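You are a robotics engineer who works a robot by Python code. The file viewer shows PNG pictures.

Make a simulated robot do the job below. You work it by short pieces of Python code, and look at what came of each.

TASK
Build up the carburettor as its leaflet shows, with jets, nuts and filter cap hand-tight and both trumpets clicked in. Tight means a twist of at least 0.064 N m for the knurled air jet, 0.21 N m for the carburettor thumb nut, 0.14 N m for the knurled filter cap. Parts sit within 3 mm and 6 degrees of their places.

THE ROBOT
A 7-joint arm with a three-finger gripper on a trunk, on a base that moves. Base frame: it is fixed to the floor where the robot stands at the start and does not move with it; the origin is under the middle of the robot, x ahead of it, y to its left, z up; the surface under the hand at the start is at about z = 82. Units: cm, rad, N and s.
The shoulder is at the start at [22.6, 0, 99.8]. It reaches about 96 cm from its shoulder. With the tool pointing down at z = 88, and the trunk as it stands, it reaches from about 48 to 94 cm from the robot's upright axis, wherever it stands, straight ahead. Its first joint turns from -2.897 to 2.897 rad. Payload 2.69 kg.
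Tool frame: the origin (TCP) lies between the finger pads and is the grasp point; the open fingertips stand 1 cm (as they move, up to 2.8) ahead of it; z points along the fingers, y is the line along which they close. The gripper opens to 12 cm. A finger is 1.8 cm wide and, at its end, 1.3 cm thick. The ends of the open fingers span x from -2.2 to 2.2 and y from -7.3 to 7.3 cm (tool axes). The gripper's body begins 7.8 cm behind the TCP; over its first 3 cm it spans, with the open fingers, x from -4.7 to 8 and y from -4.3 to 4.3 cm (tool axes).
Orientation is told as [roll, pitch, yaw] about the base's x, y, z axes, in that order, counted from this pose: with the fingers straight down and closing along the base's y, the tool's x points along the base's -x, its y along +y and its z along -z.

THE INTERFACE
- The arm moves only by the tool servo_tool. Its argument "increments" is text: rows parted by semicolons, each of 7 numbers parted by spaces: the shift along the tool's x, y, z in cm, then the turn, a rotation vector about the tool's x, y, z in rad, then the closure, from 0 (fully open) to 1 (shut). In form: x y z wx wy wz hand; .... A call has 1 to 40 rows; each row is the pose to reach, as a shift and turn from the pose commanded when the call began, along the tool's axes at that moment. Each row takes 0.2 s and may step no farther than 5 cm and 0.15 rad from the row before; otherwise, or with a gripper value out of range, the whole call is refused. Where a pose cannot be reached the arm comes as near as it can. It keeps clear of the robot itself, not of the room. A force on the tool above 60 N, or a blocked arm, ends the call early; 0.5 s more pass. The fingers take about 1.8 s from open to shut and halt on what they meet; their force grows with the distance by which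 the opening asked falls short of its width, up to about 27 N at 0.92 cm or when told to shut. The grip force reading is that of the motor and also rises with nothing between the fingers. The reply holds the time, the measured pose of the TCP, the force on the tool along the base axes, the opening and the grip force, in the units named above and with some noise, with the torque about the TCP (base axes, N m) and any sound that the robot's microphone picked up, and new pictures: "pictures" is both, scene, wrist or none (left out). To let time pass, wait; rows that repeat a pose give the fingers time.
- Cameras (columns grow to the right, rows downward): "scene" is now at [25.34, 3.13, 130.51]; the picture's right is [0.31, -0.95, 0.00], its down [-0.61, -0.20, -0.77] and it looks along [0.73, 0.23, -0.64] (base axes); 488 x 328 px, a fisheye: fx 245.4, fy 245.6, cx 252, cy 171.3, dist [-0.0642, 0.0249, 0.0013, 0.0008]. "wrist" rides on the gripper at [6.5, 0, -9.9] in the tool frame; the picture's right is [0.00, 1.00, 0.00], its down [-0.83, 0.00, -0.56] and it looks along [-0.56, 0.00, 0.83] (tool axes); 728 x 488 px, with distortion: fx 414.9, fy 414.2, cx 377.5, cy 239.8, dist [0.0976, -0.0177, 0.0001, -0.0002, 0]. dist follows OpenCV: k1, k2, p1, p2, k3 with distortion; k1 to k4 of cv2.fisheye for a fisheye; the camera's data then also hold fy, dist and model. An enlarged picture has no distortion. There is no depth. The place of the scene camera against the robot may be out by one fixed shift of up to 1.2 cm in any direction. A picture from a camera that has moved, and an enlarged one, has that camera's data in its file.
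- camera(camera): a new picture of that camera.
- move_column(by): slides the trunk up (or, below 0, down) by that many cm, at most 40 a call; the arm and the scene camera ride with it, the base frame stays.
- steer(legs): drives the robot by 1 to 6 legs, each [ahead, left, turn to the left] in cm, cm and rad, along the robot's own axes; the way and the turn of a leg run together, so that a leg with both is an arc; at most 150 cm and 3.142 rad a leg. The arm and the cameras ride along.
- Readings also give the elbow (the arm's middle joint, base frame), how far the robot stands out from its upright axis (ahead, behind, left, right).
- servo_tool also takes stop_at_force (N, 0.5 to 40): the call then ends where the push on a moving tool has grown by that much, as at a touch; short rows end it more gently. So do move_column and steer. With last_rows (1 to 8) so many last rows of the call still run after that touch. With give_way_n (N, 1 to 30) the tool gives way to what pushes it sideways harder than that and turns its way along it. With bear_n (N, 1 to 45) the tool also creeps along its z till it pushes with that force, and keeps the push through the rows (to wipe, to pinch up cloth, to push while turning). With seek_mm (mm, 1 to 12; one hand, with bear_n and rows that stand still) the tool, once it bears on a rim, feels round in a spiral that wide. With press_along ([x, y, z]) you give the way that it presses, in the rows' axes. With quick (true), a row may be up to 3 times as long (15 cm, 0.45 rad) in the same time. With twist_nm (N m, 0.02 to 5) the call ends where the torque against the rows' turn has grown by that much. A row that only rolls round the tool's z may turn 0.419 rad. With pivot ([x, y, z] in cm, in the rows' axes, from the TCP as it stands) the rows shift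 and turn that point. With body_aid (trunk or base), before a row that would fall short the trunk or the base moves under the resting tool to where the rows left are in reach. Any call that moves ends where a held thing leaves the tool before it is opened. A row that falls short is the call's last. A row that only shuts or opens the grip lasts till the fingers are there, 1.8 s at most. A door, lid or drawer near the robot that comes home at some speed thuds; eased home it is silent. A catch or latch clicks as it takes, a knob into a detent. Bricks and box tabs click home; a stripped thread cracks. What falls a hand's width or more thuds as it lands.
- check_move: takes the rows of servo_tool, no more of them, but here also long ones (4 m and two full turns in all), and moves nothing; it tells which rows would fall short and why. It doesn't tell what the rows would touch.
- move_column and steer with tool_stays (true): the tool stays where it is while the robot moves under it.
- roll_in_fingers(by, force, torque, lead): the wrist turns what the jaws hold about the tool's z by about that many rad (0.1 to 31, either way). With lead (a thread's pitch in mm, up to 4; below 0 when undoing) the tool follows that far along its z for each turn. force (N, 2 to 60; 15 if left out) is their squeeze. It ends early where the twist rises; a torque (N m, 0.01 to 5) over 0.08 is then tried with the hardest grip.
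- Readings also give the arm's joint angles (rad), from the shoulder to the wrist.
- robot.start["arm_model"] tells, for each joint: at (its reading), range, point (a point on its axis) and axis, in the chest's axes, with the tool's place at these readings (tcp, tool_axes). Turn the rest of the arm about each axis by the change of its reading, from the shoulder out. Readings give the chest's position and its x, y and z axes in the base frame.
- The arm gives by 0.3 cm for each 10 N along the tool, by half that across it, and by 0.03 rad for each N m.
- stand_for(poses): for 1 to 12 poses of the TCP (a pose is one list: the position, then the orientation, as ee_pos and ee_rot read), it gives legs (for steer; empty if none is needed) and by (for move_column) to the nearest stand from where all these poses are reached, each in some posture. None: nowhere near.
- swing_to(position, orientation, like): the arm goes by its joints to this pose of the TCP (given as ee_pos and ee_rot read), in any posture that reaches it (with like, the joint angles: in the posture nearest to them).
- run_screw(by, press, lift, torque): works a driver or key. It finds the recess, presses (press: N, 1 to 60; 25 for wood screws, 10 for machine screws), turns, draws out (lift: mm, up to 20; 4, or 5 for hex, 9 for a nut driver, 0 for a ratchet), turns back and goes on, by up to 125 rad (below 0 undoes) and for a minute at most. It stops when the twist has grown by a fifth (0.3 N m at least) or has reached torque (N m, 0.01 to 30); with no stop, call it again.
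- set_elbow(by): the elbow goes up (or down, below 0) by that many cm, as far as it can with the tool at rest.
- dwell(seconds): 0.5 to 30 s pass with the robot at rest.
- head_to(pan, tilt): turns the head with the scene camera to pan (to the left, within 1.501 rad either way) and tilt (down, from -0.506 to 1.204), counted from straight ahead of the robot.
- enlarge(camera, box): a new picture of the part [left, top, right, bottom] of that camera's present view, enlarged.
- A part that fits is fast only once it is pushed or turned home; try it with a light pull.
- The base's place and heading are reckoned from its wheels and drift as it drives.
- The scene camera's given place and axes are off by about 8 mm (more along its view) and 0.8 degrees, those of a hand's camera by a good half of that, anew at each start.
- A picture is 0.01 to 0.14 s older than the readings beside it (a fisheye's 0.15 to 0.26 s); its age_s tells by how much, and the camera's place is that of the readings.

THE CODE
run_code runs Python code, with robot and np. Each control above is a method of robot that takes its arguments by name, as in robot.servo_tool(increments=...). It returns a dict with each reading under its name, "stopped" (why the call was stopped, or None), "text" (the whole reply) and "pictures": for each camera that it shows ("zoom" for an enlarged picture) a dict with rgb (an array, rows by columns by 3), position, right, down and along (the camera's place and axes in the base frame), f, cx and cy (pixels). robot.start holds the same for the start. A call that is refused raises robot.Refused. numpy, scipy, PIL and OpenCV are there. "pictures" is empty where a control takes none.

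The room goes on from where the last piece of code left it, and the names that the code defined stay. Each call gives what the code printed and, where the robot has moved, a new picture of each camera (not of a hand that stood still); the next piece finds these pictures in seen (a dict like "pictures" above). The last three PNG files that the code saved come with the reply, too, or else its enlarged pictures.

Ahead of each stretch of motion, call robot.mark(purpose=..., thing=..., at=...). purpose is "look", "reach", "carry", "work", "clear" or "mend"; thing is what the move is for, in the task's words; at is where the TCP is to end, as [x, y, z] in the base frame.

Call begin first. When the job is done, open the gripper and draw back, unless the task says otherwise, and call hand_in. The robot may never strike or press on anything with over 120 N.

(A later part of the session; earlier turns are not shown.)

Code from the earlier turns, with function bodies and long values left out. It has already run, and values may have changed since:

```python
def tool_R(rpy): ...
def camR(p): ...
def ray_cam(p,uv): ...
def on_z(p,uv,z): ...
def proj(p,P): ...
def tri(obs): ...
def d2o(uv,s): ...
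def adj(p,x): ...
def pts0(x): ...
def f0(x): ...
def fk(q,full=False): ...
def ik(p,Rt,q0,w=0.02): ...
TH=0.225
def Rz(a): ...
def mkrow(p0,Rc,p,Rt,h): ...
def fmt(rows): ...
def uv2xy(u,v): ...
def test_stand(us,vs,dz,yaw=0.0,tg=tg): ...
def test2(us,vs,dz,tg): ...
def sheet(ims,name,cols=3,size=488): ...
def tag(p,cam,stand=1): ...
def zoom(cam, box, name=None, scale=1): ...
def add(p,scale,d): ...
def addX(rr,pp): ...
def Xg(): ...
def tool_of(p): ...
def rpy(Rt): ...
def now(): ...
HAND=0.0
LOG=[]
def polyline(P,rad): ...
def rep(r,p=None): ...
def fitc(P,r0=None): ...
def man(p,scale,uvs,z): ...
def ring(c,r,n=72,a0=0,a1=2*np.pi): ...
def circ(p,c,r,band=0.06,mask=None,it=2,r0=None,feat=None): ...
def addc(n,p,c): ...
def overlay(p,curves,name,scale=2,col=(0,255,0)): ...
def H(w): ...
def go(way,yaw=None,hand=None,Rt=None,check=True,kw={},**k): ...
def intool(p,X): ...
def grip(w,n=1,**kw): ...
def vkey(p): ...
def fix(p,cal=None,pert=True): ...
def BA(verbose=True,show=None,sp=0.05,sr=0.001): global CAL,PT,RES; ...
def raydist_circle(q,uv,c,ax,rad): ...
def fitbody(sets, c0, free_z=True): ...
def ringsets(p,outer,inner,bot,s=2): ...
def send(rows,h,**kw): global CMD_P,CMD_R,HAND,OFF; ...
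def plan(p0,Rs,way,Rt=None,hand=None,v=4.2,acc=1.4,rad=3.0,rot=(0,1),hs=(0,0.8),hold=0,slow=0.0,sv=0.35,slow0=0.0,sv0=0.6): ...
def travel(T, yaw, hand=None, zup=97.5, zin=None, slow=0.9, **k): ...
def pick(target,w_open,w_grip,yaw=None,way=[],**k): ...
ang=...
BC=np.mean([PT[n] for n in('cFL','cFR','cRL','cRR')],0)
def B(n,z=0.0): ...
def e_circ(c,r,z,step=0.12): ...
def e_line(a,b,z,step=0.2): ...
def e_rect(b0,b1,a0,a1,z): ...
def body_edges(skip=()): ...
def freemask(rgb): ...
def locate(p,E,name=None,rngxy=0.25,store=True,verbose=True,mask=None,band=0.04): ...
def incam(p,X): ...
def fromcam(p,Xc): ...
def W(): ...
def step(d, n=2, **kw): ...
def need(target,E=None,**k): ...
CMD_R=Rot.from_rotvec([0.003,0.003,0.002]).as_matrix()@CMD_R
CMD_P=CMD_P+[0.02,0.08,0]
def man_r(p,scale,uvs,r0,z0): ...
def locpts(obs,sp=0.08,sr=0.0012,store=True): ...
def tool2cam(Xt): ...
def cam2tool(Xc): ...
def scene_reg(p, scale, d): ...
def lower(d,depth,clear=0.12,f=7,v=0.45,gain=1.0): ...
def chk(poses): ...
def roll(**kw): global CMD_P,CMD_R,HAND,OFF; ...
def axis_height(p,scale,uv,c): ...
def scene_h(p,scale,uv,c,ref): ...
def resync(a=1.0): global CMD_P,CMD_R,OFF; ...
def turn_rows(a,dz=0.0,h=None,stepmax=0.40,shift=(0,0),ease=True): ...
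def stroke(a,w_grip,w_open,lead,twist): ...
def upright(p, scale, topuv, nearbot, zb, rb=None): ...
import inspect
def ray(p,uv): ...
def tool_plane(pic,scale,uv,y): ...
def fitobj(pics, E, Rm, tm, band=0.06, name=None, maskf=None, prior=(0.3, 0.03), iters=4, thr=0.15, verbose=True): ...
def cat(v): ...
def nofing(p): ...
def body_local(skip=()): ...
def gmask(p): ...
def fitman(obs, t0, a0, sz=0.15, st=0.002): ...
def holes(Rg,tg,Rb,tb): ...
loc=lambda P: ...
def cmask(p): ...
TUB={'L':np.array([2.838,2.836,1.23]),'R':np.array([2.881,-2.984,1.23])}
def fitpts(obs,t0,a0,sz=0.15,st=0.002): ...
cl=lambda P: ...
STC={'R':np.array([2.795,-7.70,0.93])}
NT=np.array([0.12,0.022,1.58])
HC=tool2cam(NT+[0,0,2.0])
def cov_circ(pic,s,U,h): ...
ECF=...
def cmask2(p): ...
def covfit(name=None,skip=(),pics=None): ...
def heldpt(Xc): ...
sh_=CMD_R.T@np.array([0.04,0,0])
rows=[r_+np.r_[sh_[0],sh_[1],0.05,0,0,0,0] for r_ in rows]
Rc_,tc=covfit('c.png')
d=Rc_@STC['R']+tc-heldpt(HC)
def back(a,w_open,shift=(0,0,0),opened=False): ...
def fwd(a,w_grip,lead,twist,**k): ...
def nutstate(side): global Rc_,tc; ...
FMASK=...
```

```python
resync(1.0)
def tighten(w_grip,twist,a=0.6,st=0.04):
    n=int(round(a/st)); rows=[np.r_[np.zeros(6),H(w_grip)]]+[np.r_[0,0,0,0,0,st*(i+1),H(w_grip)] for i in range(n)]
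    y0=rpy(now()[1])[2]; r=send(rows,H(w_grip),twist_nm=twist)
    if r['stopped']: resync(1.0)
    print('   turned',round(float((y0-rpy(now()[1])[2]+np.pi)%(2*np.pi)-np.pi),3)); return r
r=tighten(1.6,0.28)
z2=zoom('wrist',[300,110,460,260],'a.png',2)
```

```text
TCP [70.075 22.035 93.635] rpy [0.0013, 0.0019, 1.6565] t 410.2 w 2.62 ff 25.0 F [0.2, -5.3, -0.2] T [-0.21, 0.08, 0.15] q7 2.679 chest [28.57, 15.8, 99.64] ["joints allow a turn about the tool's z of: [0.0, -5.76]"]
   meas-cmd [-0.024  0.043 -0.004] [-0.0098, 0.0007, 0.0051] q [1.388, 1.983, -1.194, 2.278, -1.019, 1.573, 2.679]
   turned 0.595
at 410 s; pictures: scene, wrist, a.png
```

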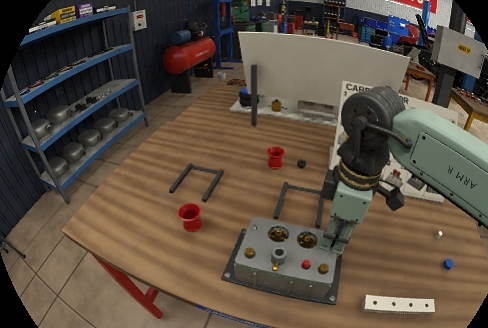

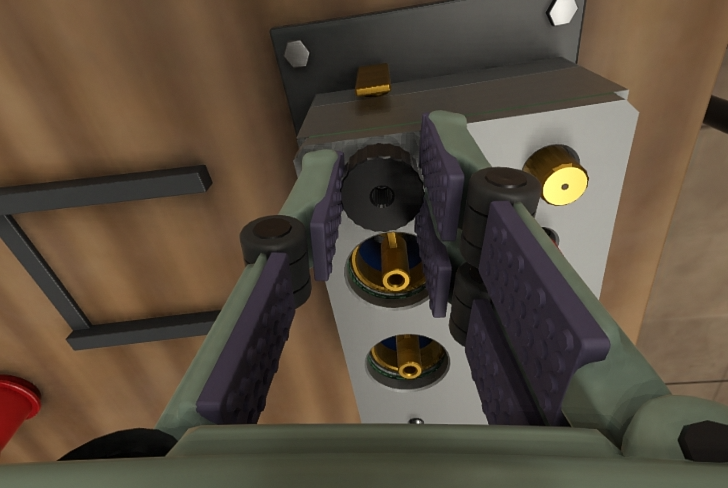

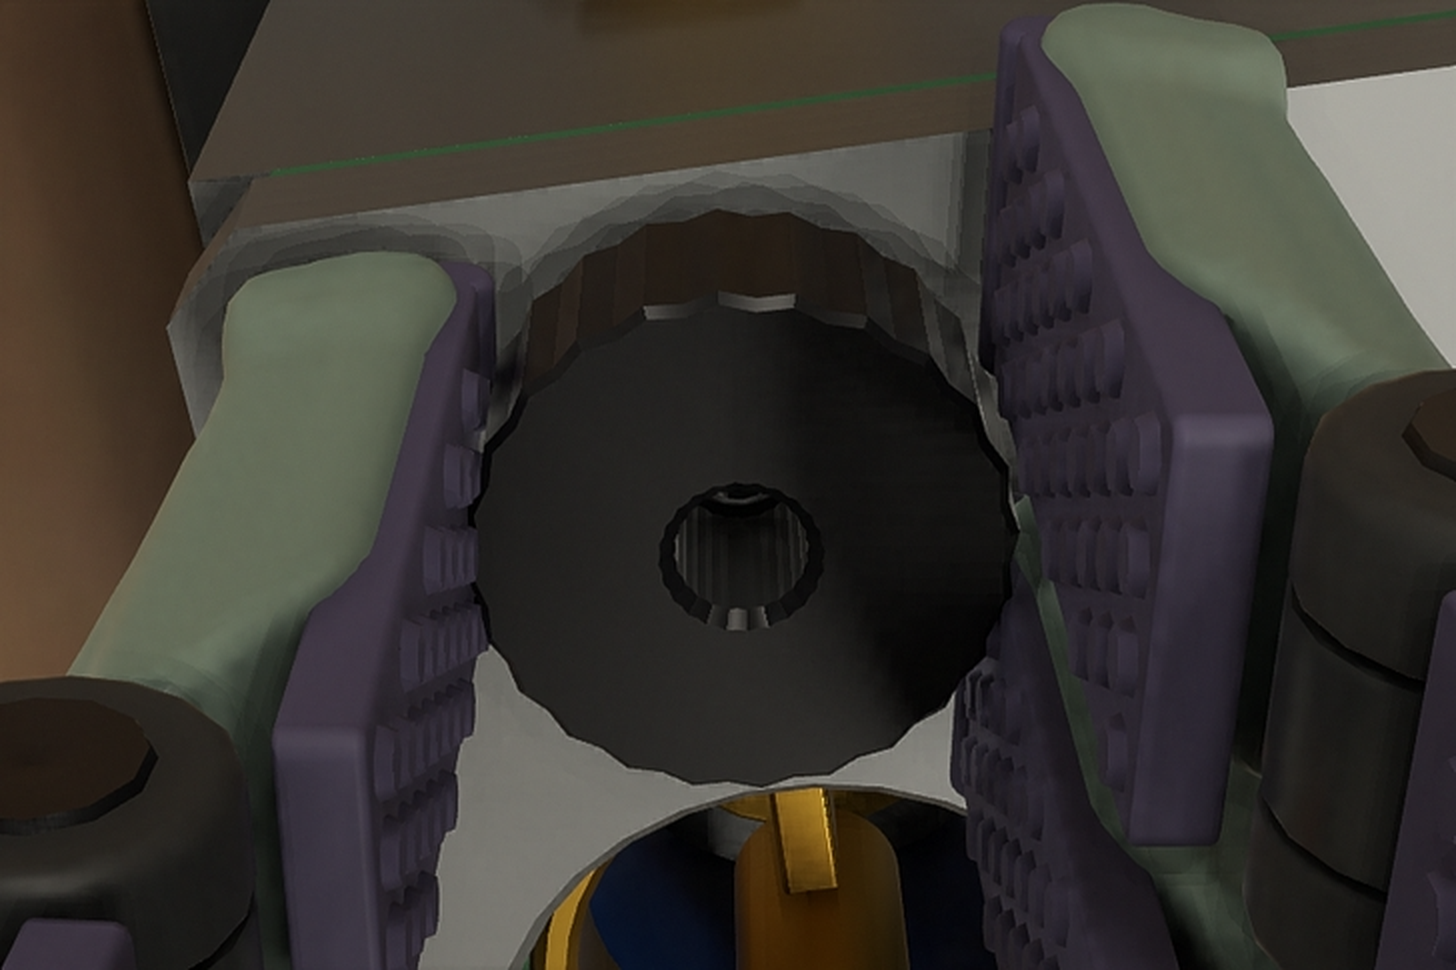

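```python
print(LOG[-1][0]['text'])
r=roll(by=2.5,force=27,torque=0.28,lead=1.0)
print(r['text'])
z3=zoom('wrist',[300,110,460,260],'a.png',2)
```

```text
time_s: 410.2
ee_pos: [70.09, 21.78, 93.53]
ee_rot: [0.002, 0.003, 1.659]
contact_force: [0.2, -5.3, -0.2]
ft_torque: [-0.21, 0.08, 0.15]
gripper_width: 2.62
finger_force: 25.0
joint angles: [1.388, 1.983, -1.194, 2.278, -1.019, 1.573, 2.679]
elbow: [53.94, -10.54, 115.49]
joints allow a turn about the tool's z of: [0.0, -5.76]
trunk travel left (down, up): [-57.5, 3.8]
robot x, y, heading: [16.29, 12.68, 0.225]
stands out: [59.7, 30.6, 30.6, 38.8]
chest position: [28.57, 15.8, 99.64]
chest axes: [[0.9741, 0.2259, 0.0001], [-0.2259, 0.9741, 0.0003], [-0.0001, -0.0003, 1.0]]
head pan, tilt: [0.311, 0.695]
TCP [70.045 21.966 93.525] rpy [-0.0078, 0.0125, -2.6068] t 434.7 w 3.92 ff 0.1 F [-0.9, -0.3, -0.4] T [0.03, -0.03, -0.01] STOPPED: the twist at the wrist rose to the torque asked for q7 0.864 chest [28.57, 15.82, 99.69] ['mean force: [-0.13, 0.06, -0.28]', 'fingers rolled: 1.065', 'strokes: 2', 'stopped: the twist at the wrist rose to the torque asked for']
   meas-cmd [-0.053 -0.026 -0.004] {'mean force': [-0.13, 0.06, -0.28], 'joint angles': [1.19, 1.573, -1.025, 2.285, -1.197, 1.96, 0.864], 'fingers rolled': 1.065, 'strokes': 2}
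time_s: 434.7
ee_pos: [70.16, 22.02, 93.42]
ee_rot: [-0.008, 0.013, -2.608]
contact_force: [-0.9, -0.3, -0.4]
mean force: [-0.13, 0.06, -0.28]
ft_torque: [0.03, -0.03, -0.01]
gripper_width: 3.92
finger_force: 0.1
joint angles: [1.19, 1.573, -1.025, 2.285, -1.197, 1.96, 0.864]
elbow: [61.22, -9.95, 101.67]
trunk travel left (down, up): [-57.5, 3.8]
robot x, y, heading: [16.29, 12.68, 0.225]
stands out: [63.2, 30.6, 30.6, 39.5]
chest position: [28.57, 15.82, 99.69]
chest axes: [[0.9741, 0.226, 0.0], [-0.226, 0.9741, 0.0], [0.0, 0.0, 1.0]]
head pan, tilt: [0.311, 0.695]
fingers rolled: 1.065
strokes: 2
stopped: the twist at the wrist rose to the torque asked for
at 435 s; pictures: scene, wrist, a.png
```

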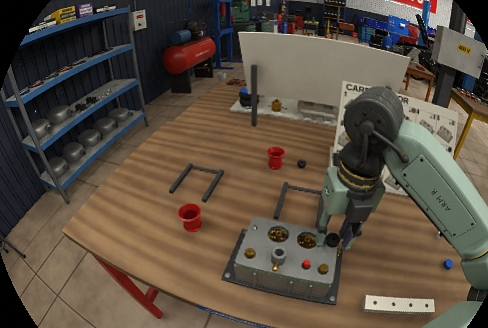

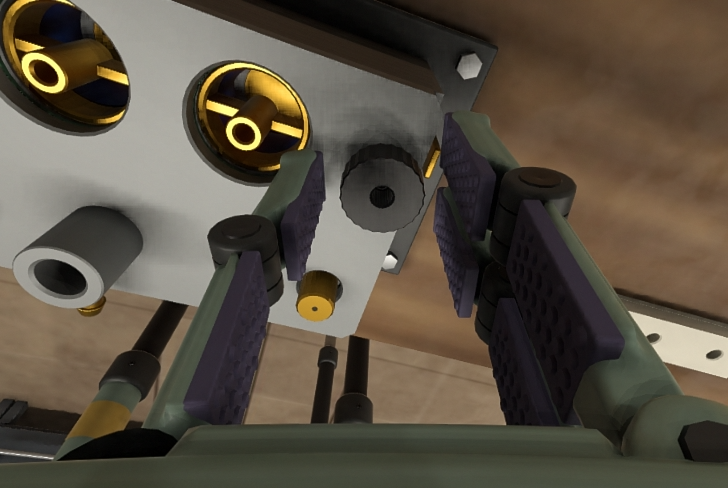

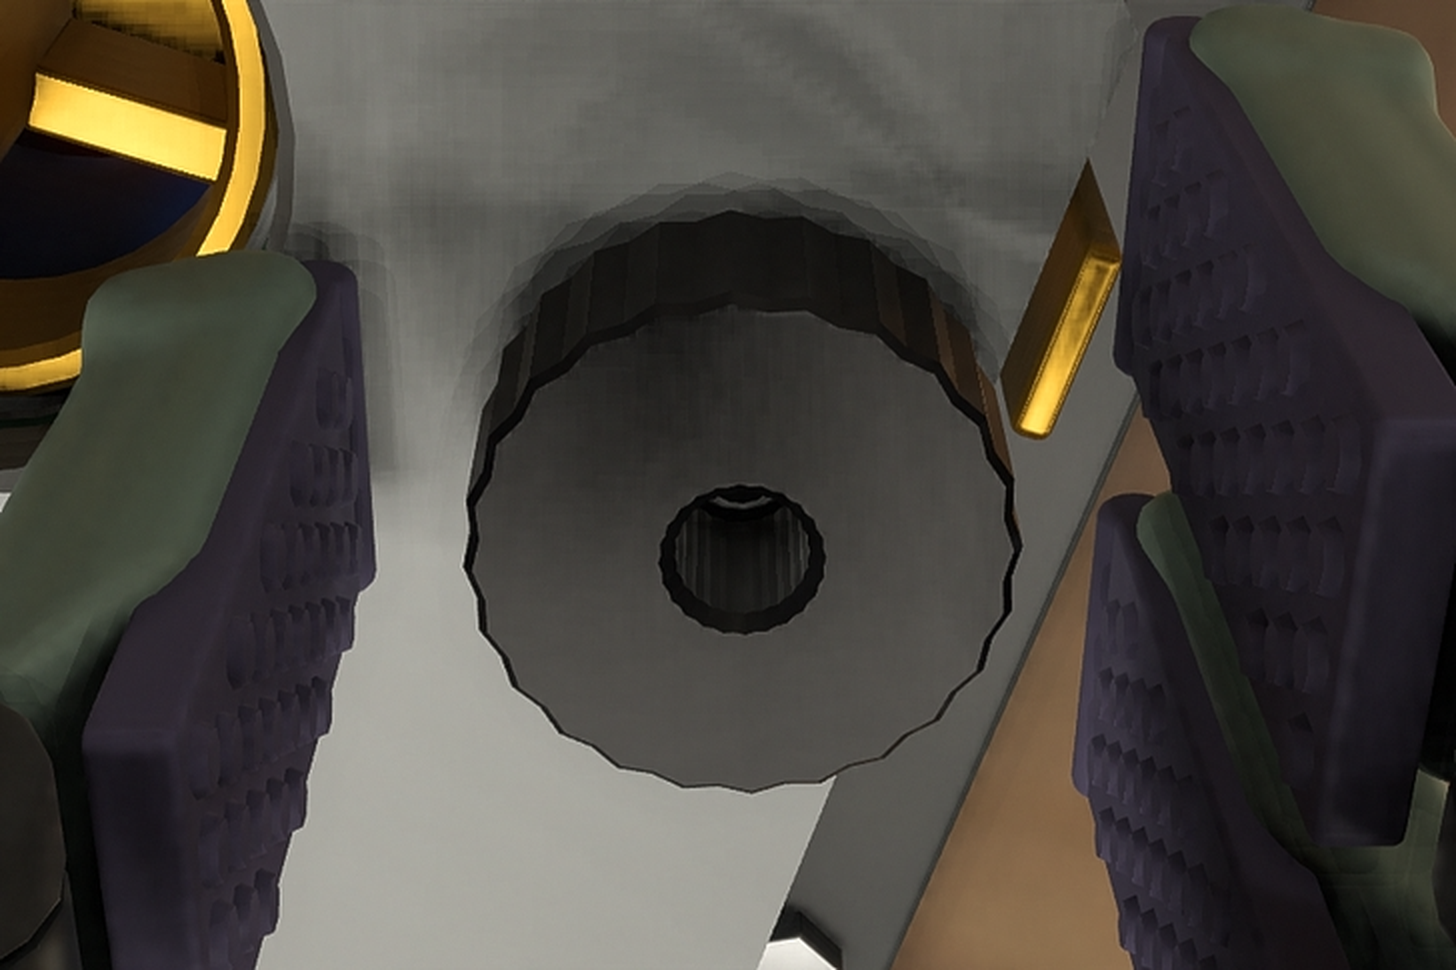

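```python
resync(0.8)
zn=zoom('scene',[286,150,316,180],'a.png',2)
zz_=zoom('scene',[255,70,400,200],'b.png',2)
for yw in (TH,TH-0.4):
    T=np.r_[PT['nutB'][:2],88.8]
    rows,h=plan(CMD_P,CMD_R,[[CMD_P[0],CMD_P[1],98],[T[0],T[1],97],T],tool_R([0,0,yw]),H(4.0),rot=(0.1,0.85))
    print(len(rows),robot.check_move(increments=fmt(rows))['text'][:600])
```

```text
35 every row is in reach
30 every row is in reach
at 435 s; pictures: scene, wrist, a.png, b.png
```

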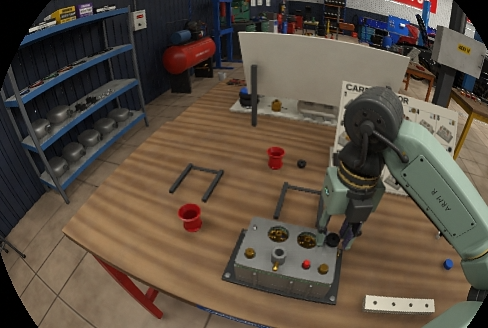

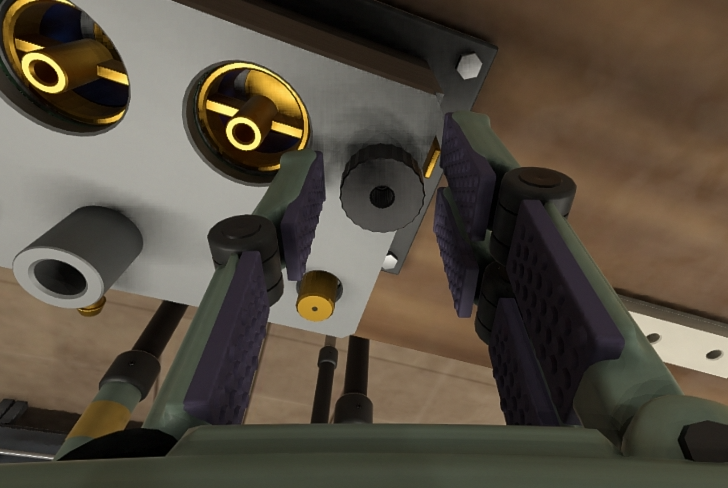

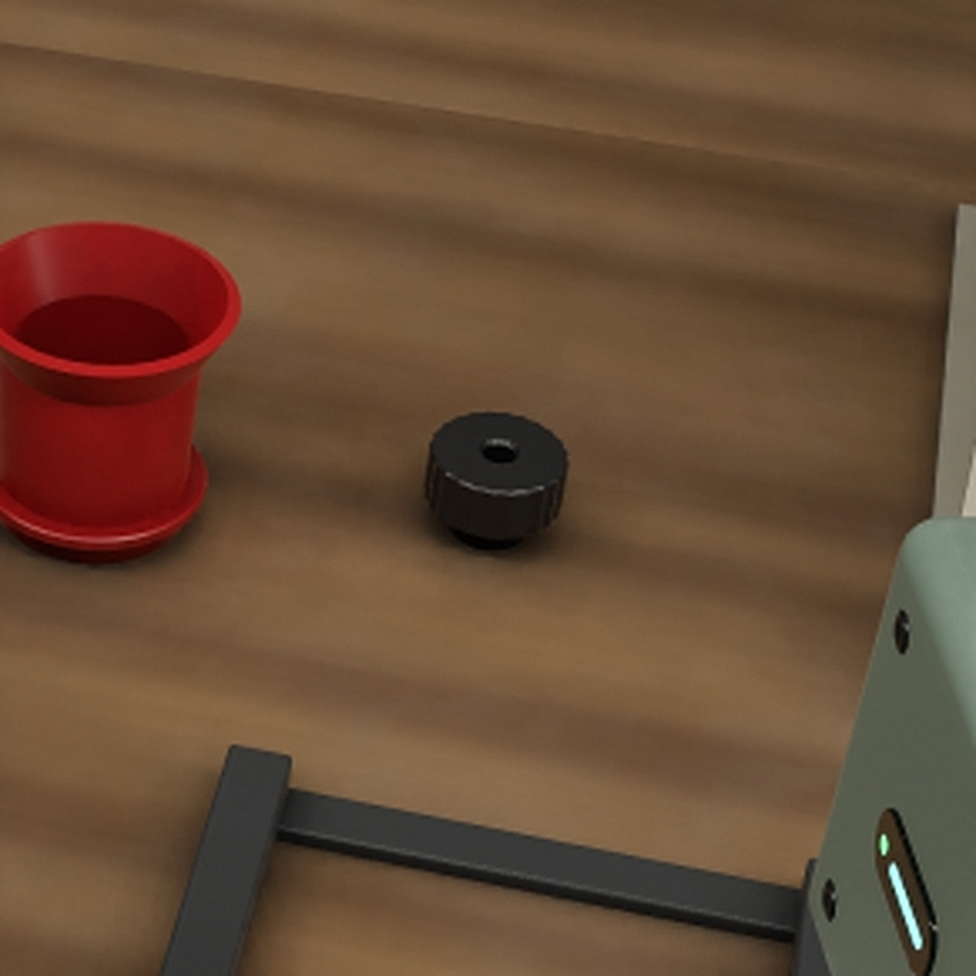

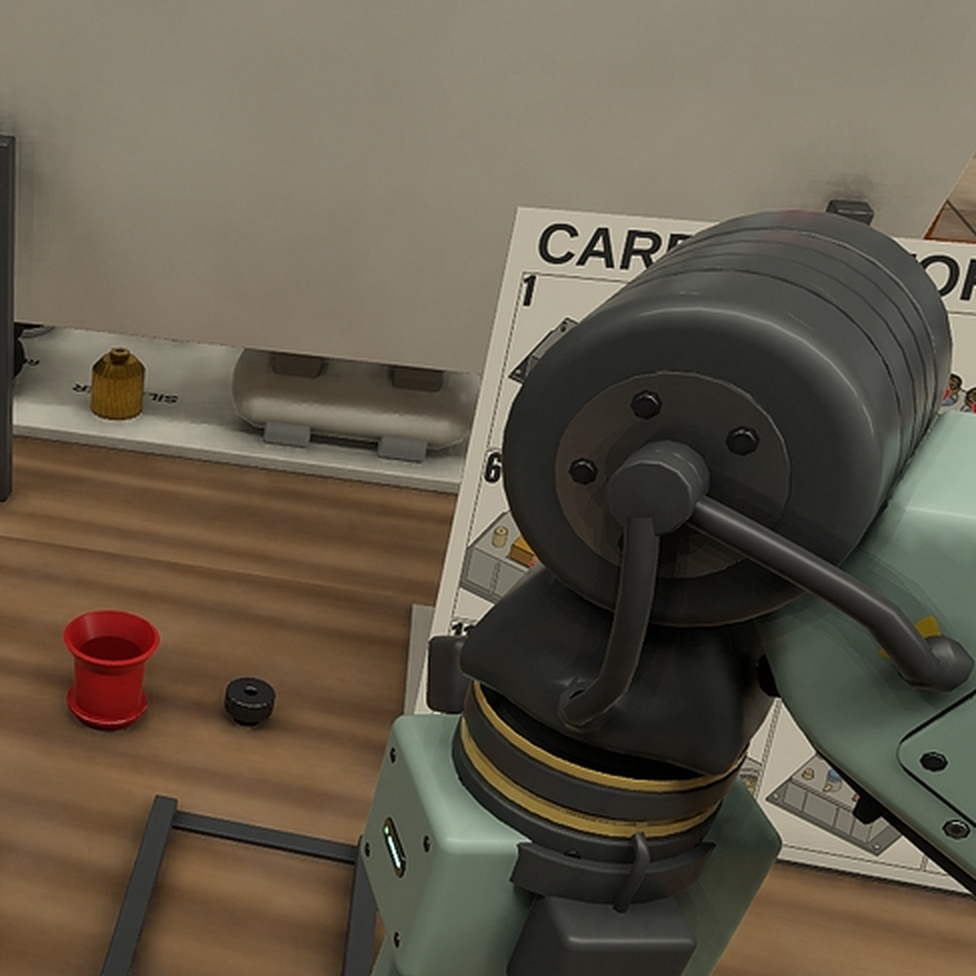

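```python
c,r_,e=man(zn,2,[(429,450),(497,412),(568,458),(503,492),(450,423),(548,427),(548,482),(450,478)],84.0); print(c,r_,e)
T=np.r_[(c[:2]+PT['nutB'][:2])/2,88.6]
robot.mark(purpose='reach',thing='thumb nut',at=[float(T[0]),float(T[1]),85.6])
r=travel(T,TH,hand=H(4.0),zup=98.0,zin=96.0,slow0=1.2,rad=2.5,rot=(0.08,0.85))
z=zoom('wrist',[300,70,460,200],'a.png',2)
```

```text
[99.275 39.171 84.   ] 1.3728181224799108 0.034690450842333465
TCP [99.479 39.285 88.568] rpy [-0.0059, -0.0048, 0.219] t 442.4 w 3.92 ff 0.0 F [0.5, 0.7, -0.4] T [0.01, 0.05, 0.01] q7 -2.498 chest [28.49, 15.81, 99.69] ["joints allow a turn about the tool's z of: [5.585, -0.349]"]
   meas-cmd [ 0.226  0.136 -0.032] [-0.0047, -0.006, -0.006] q [0.426, 1.737, -1.477, 1.047, -1.477, 1.733, -2.498]
at 442 s; pictures: scene, wrist, a.png
```

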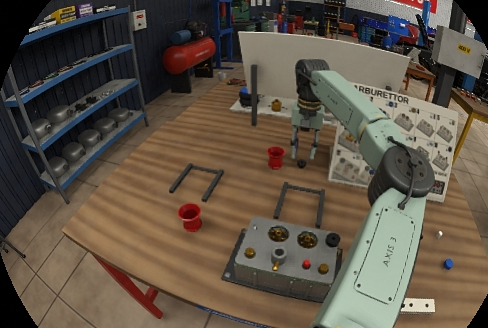

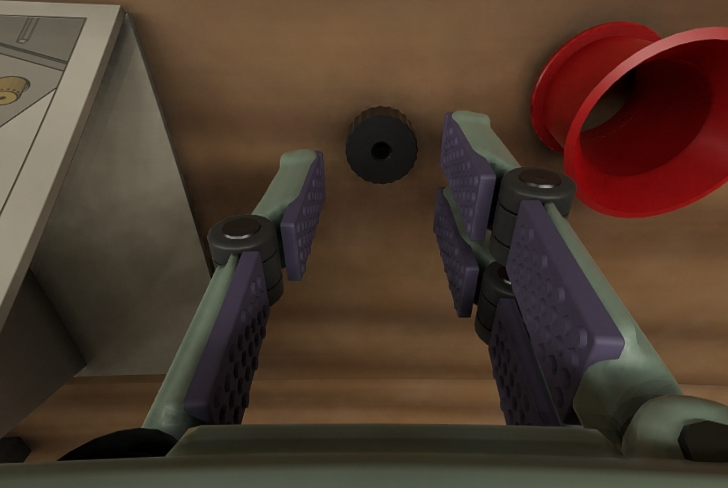

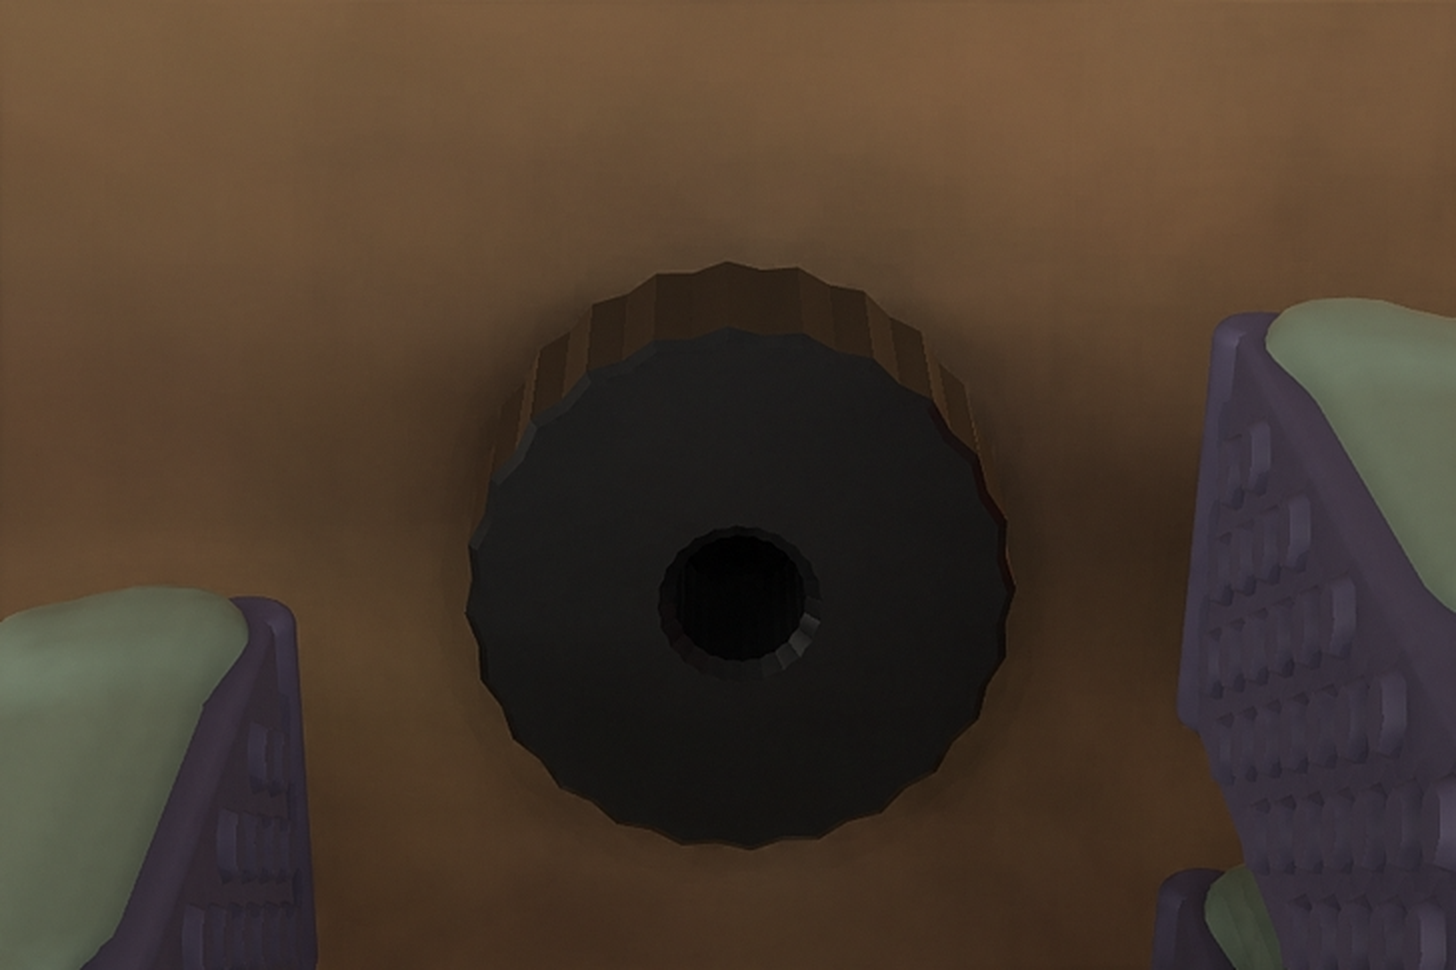

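```python
U=[(466,612),(728,326),(1016,588),(752,850),(979,719),(562,786),(535,423),(932,401)]
c,e=man_r(z,2,U,1.377,84.0); print(c,e)
resync(1.0)
p,Rt=now(); R1=tool_R([0,0,TH]); d=c-R1@NT-p; print(d)
r=pick(CMD_P+d,3.9,2.1,yaw=TH,way=[CMD_P+[d[0],d[1],-1.0]])
z=zoom('wrist',[300,110,460,260],'a.png',2)
```

```text
[99.212 39.193 83.944] 0.004596924942810499
[-0.146 -0.087 -3.044]
TCP [99.312 39.254 85.611] rpy [0.005, -0.0021, 0.2298] t 444.4 w 2.64 ff 14.7 F [0.2, -0.1, -0.4] T [-0.01, 0.01, 0.02] q7 -2.492 chest [28.48, 15.81, 99.7] ['mean force: [0.16, -0.07, 0.06]', "joints allow a turn about the tool's z of: [5.585, -0.524]"]
   meas-cmd [-0.022  0.056  0.087] [0.0053, -0.0009, 0.0048] q [0.447, 1.693, -1.494, 1.089, -1.492, 1.691, -2.492]
at 444 s; pictures: scene, wrist, a.png
```

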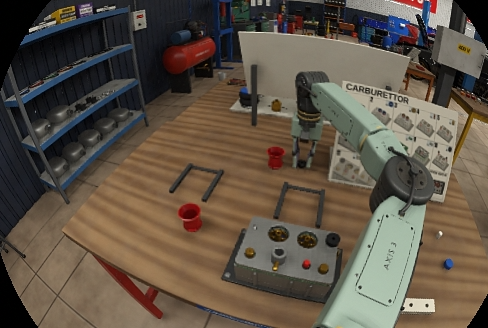

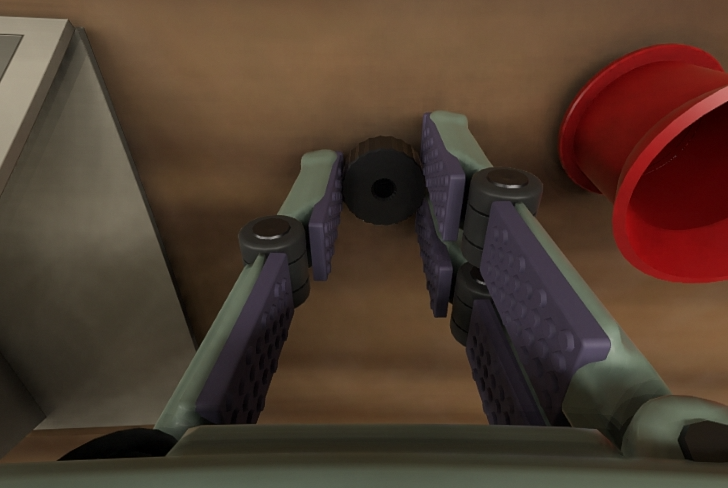

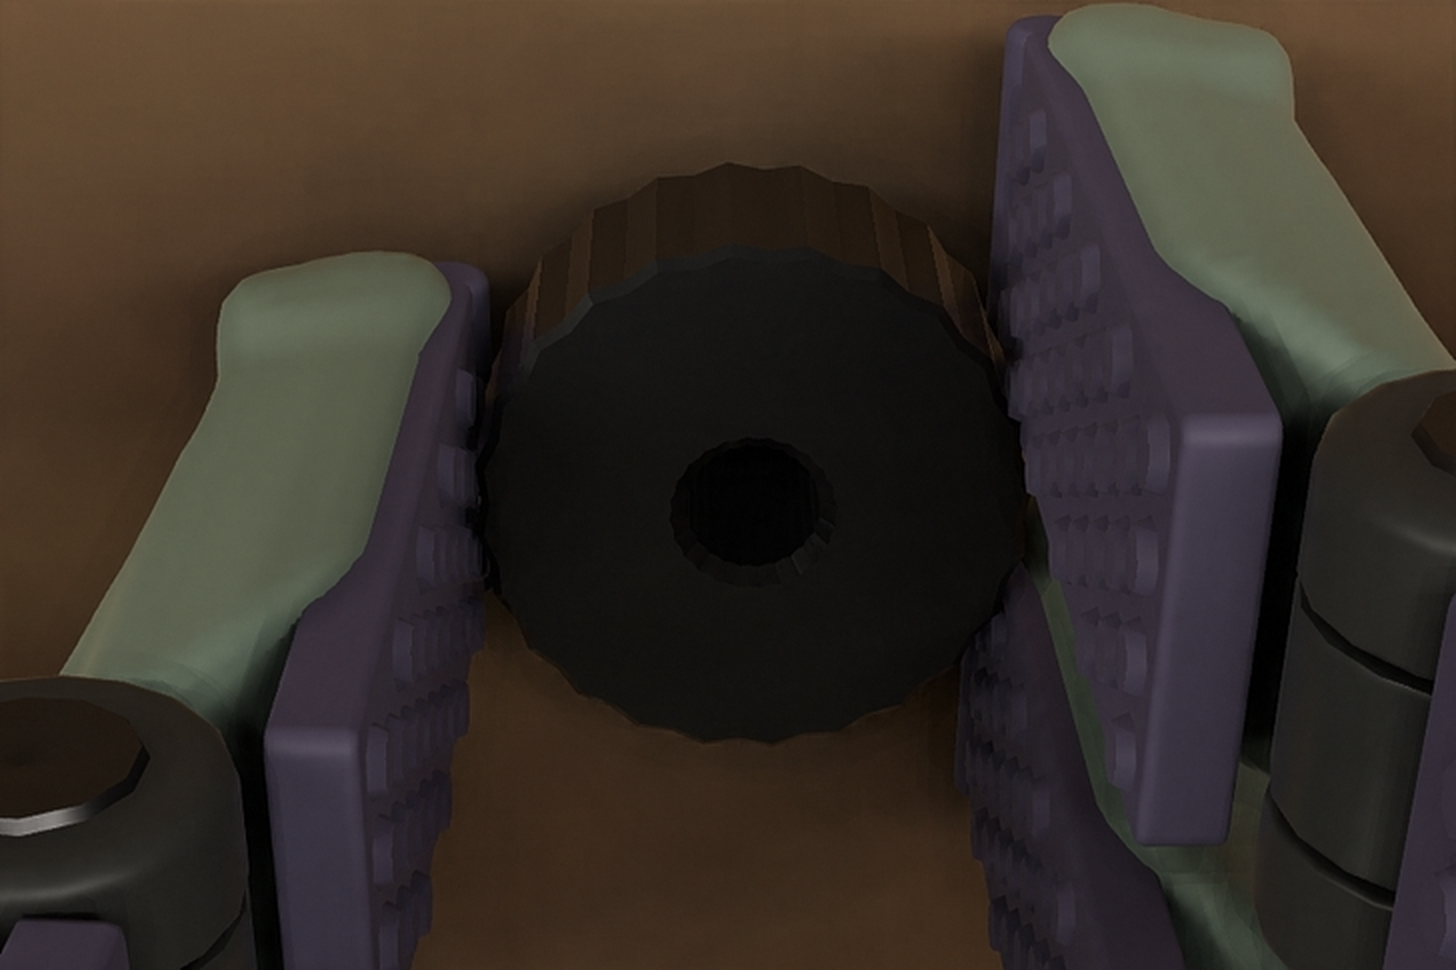

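```python
U=[(476,466),(729,243),(773,745),(1021,560),(538,346),(941,306),(582,697),(943,685)]
c,e=man_r(z,2,U,1.377,84.0); p,Rt=now(); print(Rt.T@(c-p),e)
NT=Rt.T@(on_z(fix(z),d2o((753,512),2),p[2]-1.65)-p)+[0.015,0,0]; print(NT)
HC=tool2cam(NT+[0,0,2.0])
yw=1.2
T=B('studL',1.915+0.55)-tool_R([0,0,yw])@(NT+[0,0,2.0]); print(T)
robot.mark(purpose='carry',thing='thumb nut',at=[float(T[0]),float(T[1]),94.1])
r=travel(T,yw,zup=97.5,zin=97.5,slow0=0.8,rad=3,rot=(0.25,0.88))
Rc_,tc=covfit('a.png')
d=Rc_@STC['L']+tc-heldpt(HC); print('need',d)
zc=zoom('scene',[232,195,282,245],'b.png',2)
```

```text
[0.225 0.025 1.594] 0.008127384824979766
[0.199 0.023 1.65 ]
[66.684 37.093 95.032]
TCP [66.705 37.011 95.158] rpy [0.0018, -0.0048, 1.2025] t 448.5 w 2.64 ff 14.8 F [-0.8, 0.3, 0.0] T [-0.01, 0.0, 0.0] q7 -2.623 chest [28.43, 15.77, 99.85] ["joints allow a turn about the tool's z of: [5.76, -0.349]"]
   meas-cmd [ 0.02  -0.082  0.126] [0.0051, -0.0, 0.0025] q [0.812, 1.819, -1.122, 2.199, -1.1, 1.763, -2.623]
fit t [65.608 28.749 90.123] rpy [-0.0303, 0.019, 0.2205] {'boreL': (48, 0.014), 'jetL': (36, 0.002), 'sL': (3, 0.051), 'rear': (29, 0.004), 'left': (19, 0.024)}
need [ 0.033  0.066 -0.742]
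at 449 s; pictures: scene, wrist, a.png, b.png
```

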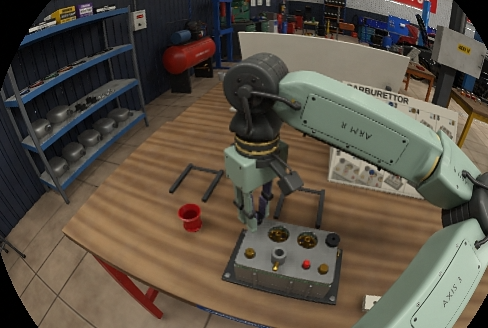

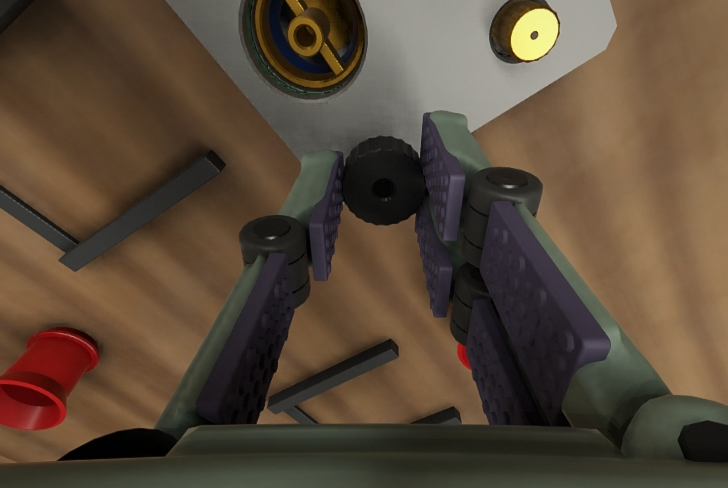

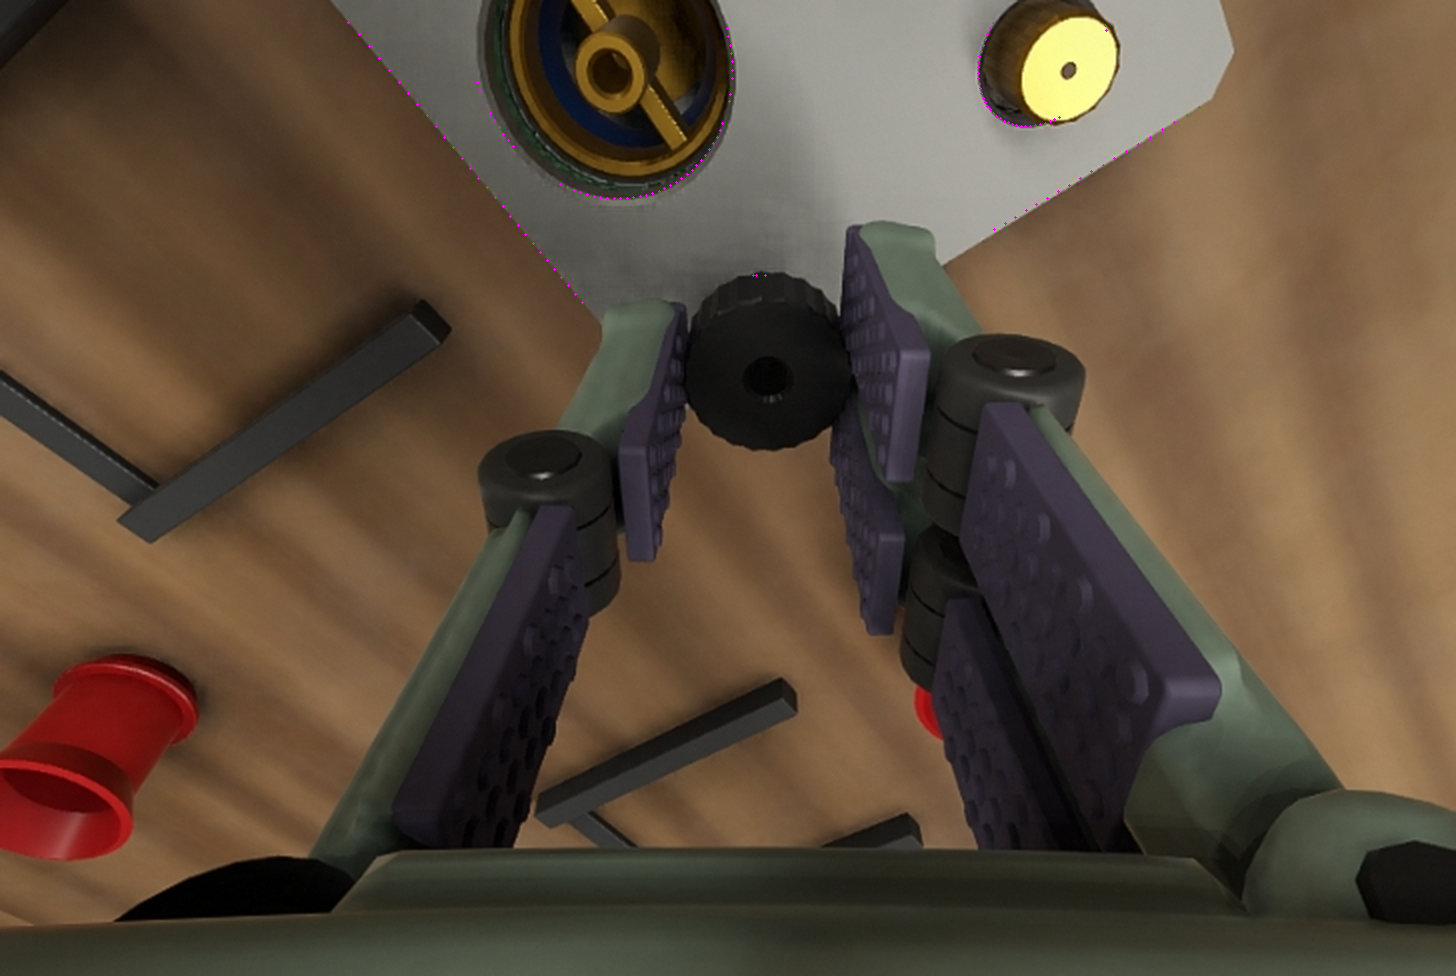

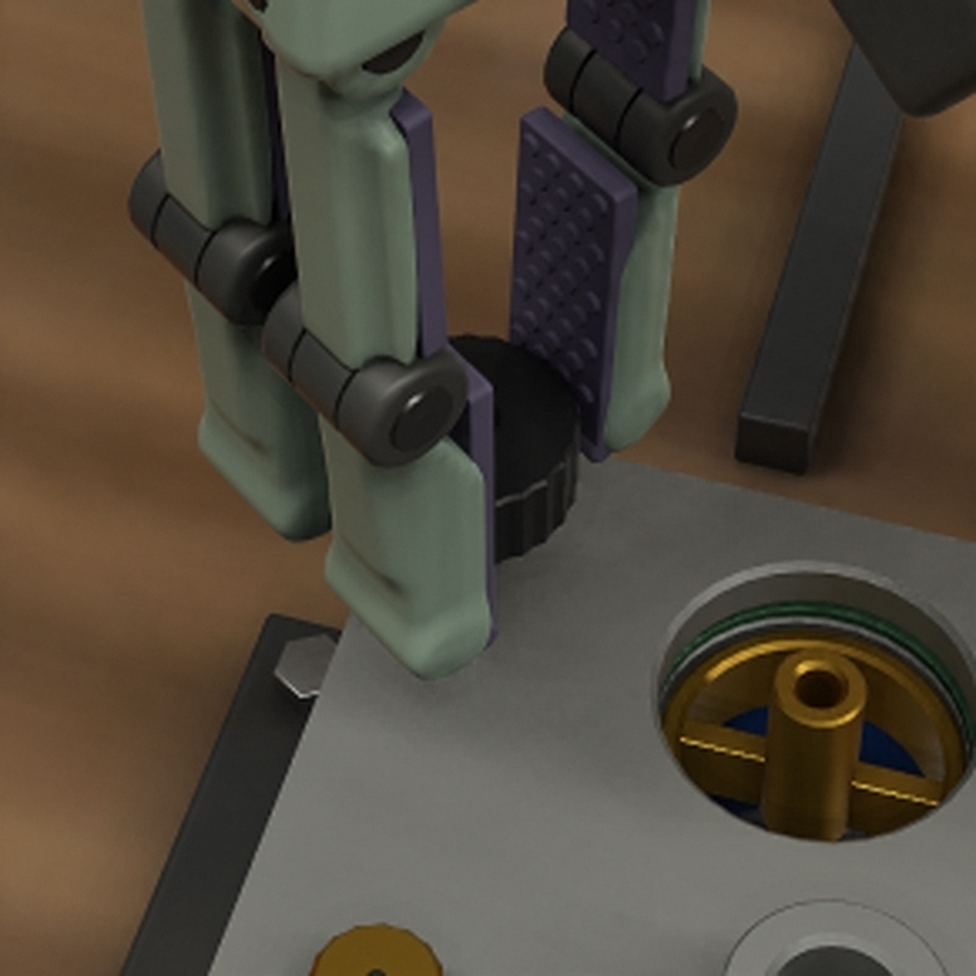

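```python
src=inspect.getsource(fitobj).replace("+[x[:3]/prior[0],x[3:]/prior[1]])","+[np.tile(np.r_[x[:3]/prior[0],x[3:5]/prior[1],x[5]/(2*prior[1])],100)/10])").replace("fr(x)[:-6]","fr(x)[:-600]")
exec(src)
ECF['boreL2']=cat([e_circ((2.85,2.9),2.03,-0.1)]); ECF['boreR2']=cat([e_circ((2.85,-2.9),2.03,-0.1)])
Rc_,tc=covfit('a.png',skip=('sL','sR'))
d=Rc_@STC['L']+tc-heldpt(HC); print('need',d)
zA=zoom('wrist',[270,5,340,70],'b.png',1); zB=zoom('wrist',[495,5,570,70],'c.png',1)
```

```text
fit t [65.579 28.756 89.895] rpy [-0.0012, -0.0021, 0.2185] {'boreL': (49, 0.014), 'jetL': (35, 0.002), 'front': (2, 0.014), 'rear': (24, 0.022), 'left': (21, 0.019), 'boreL2': (29, 0.021)}
need [ 0.01   0.045 -0.686]
at 449 s; pictures: a.png, b.png, c.png
```

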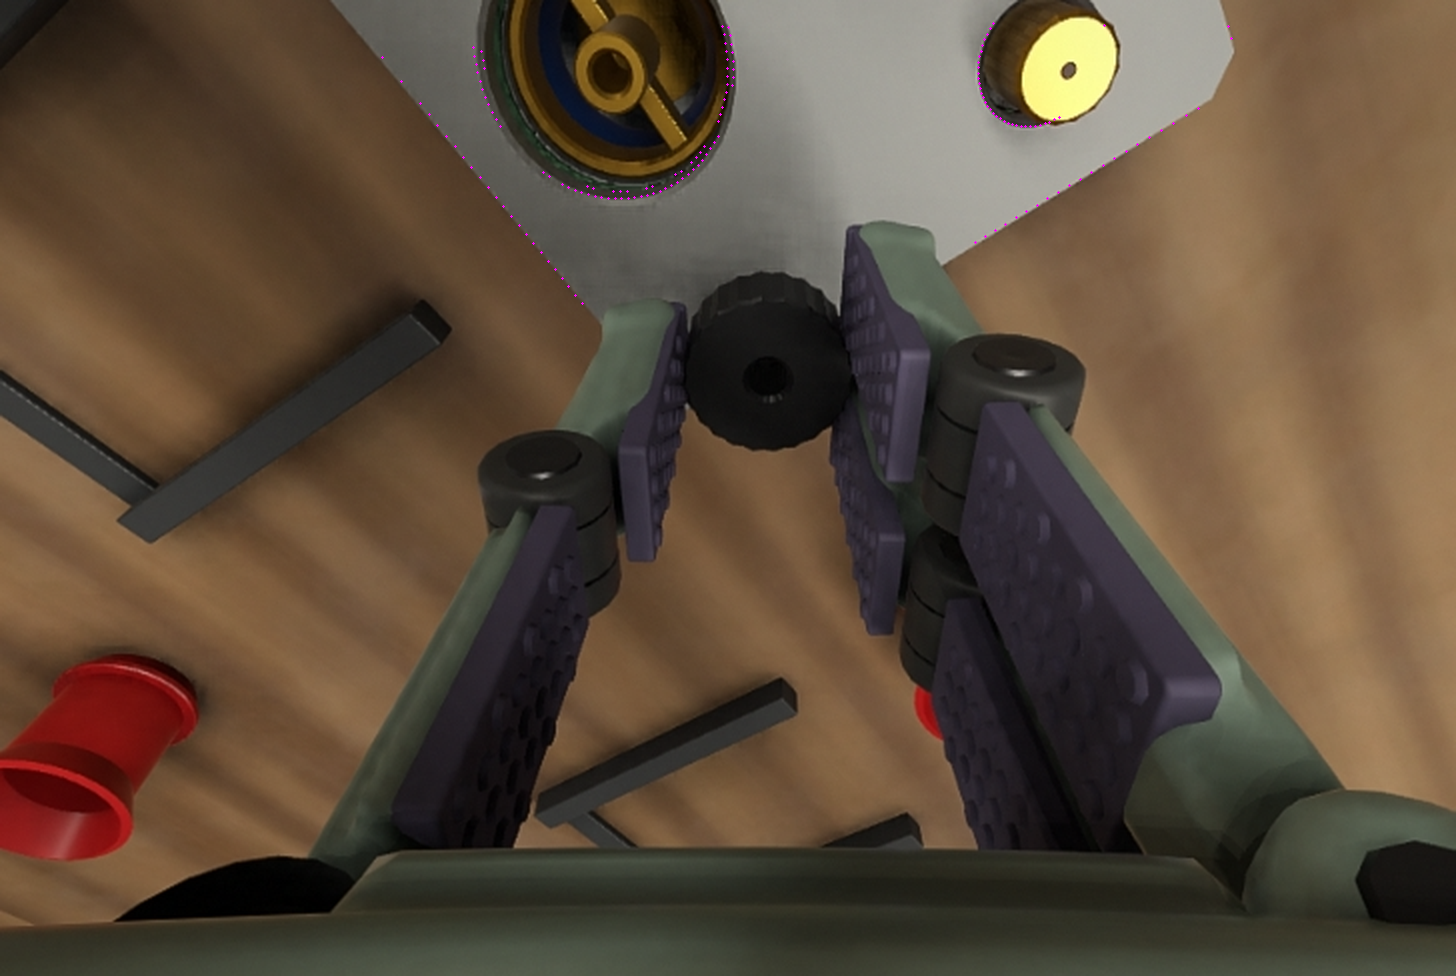

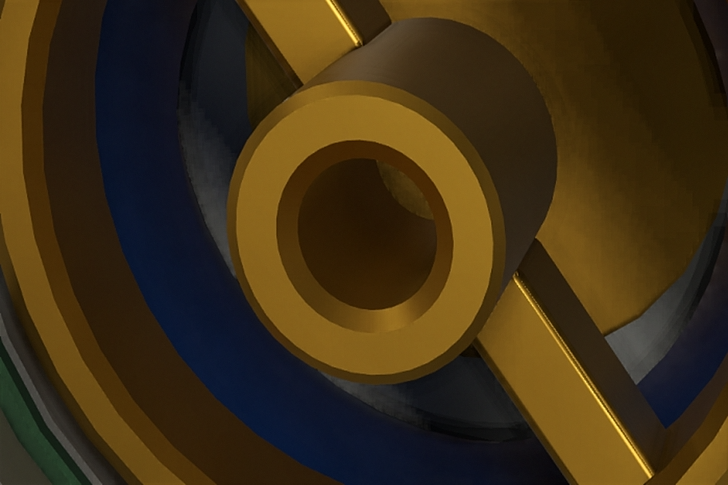

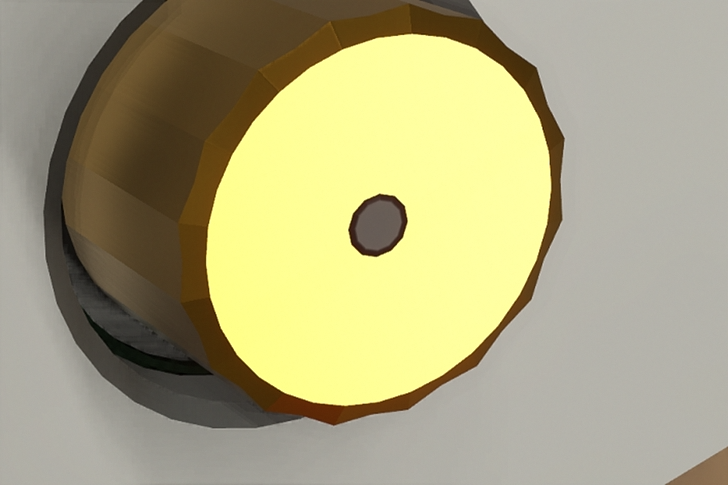

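```python
Rb,tb=fitpts([(zA,1,(365,236),TUB['L']),(zB,1,(378,225),np.array([-3.26,6.8,2.21]))],BC,ang)
print('need',Rb@np.array([2.85,7.7,1.915])+tb-heldpt(HC))
zC=zoom('wrist',[150,0,320,170],'b.png',2); zD=zoom('wrist',[460,0,630,140],'c.png',2)
```

```text
body [65.604 28.912 88.784] ang 0.2377 res [-0.001  0.     0.001 -0.   ]
need [-0.051  0.215 -0.81 ]
at 449 s; pictures: b.png, c.png
```

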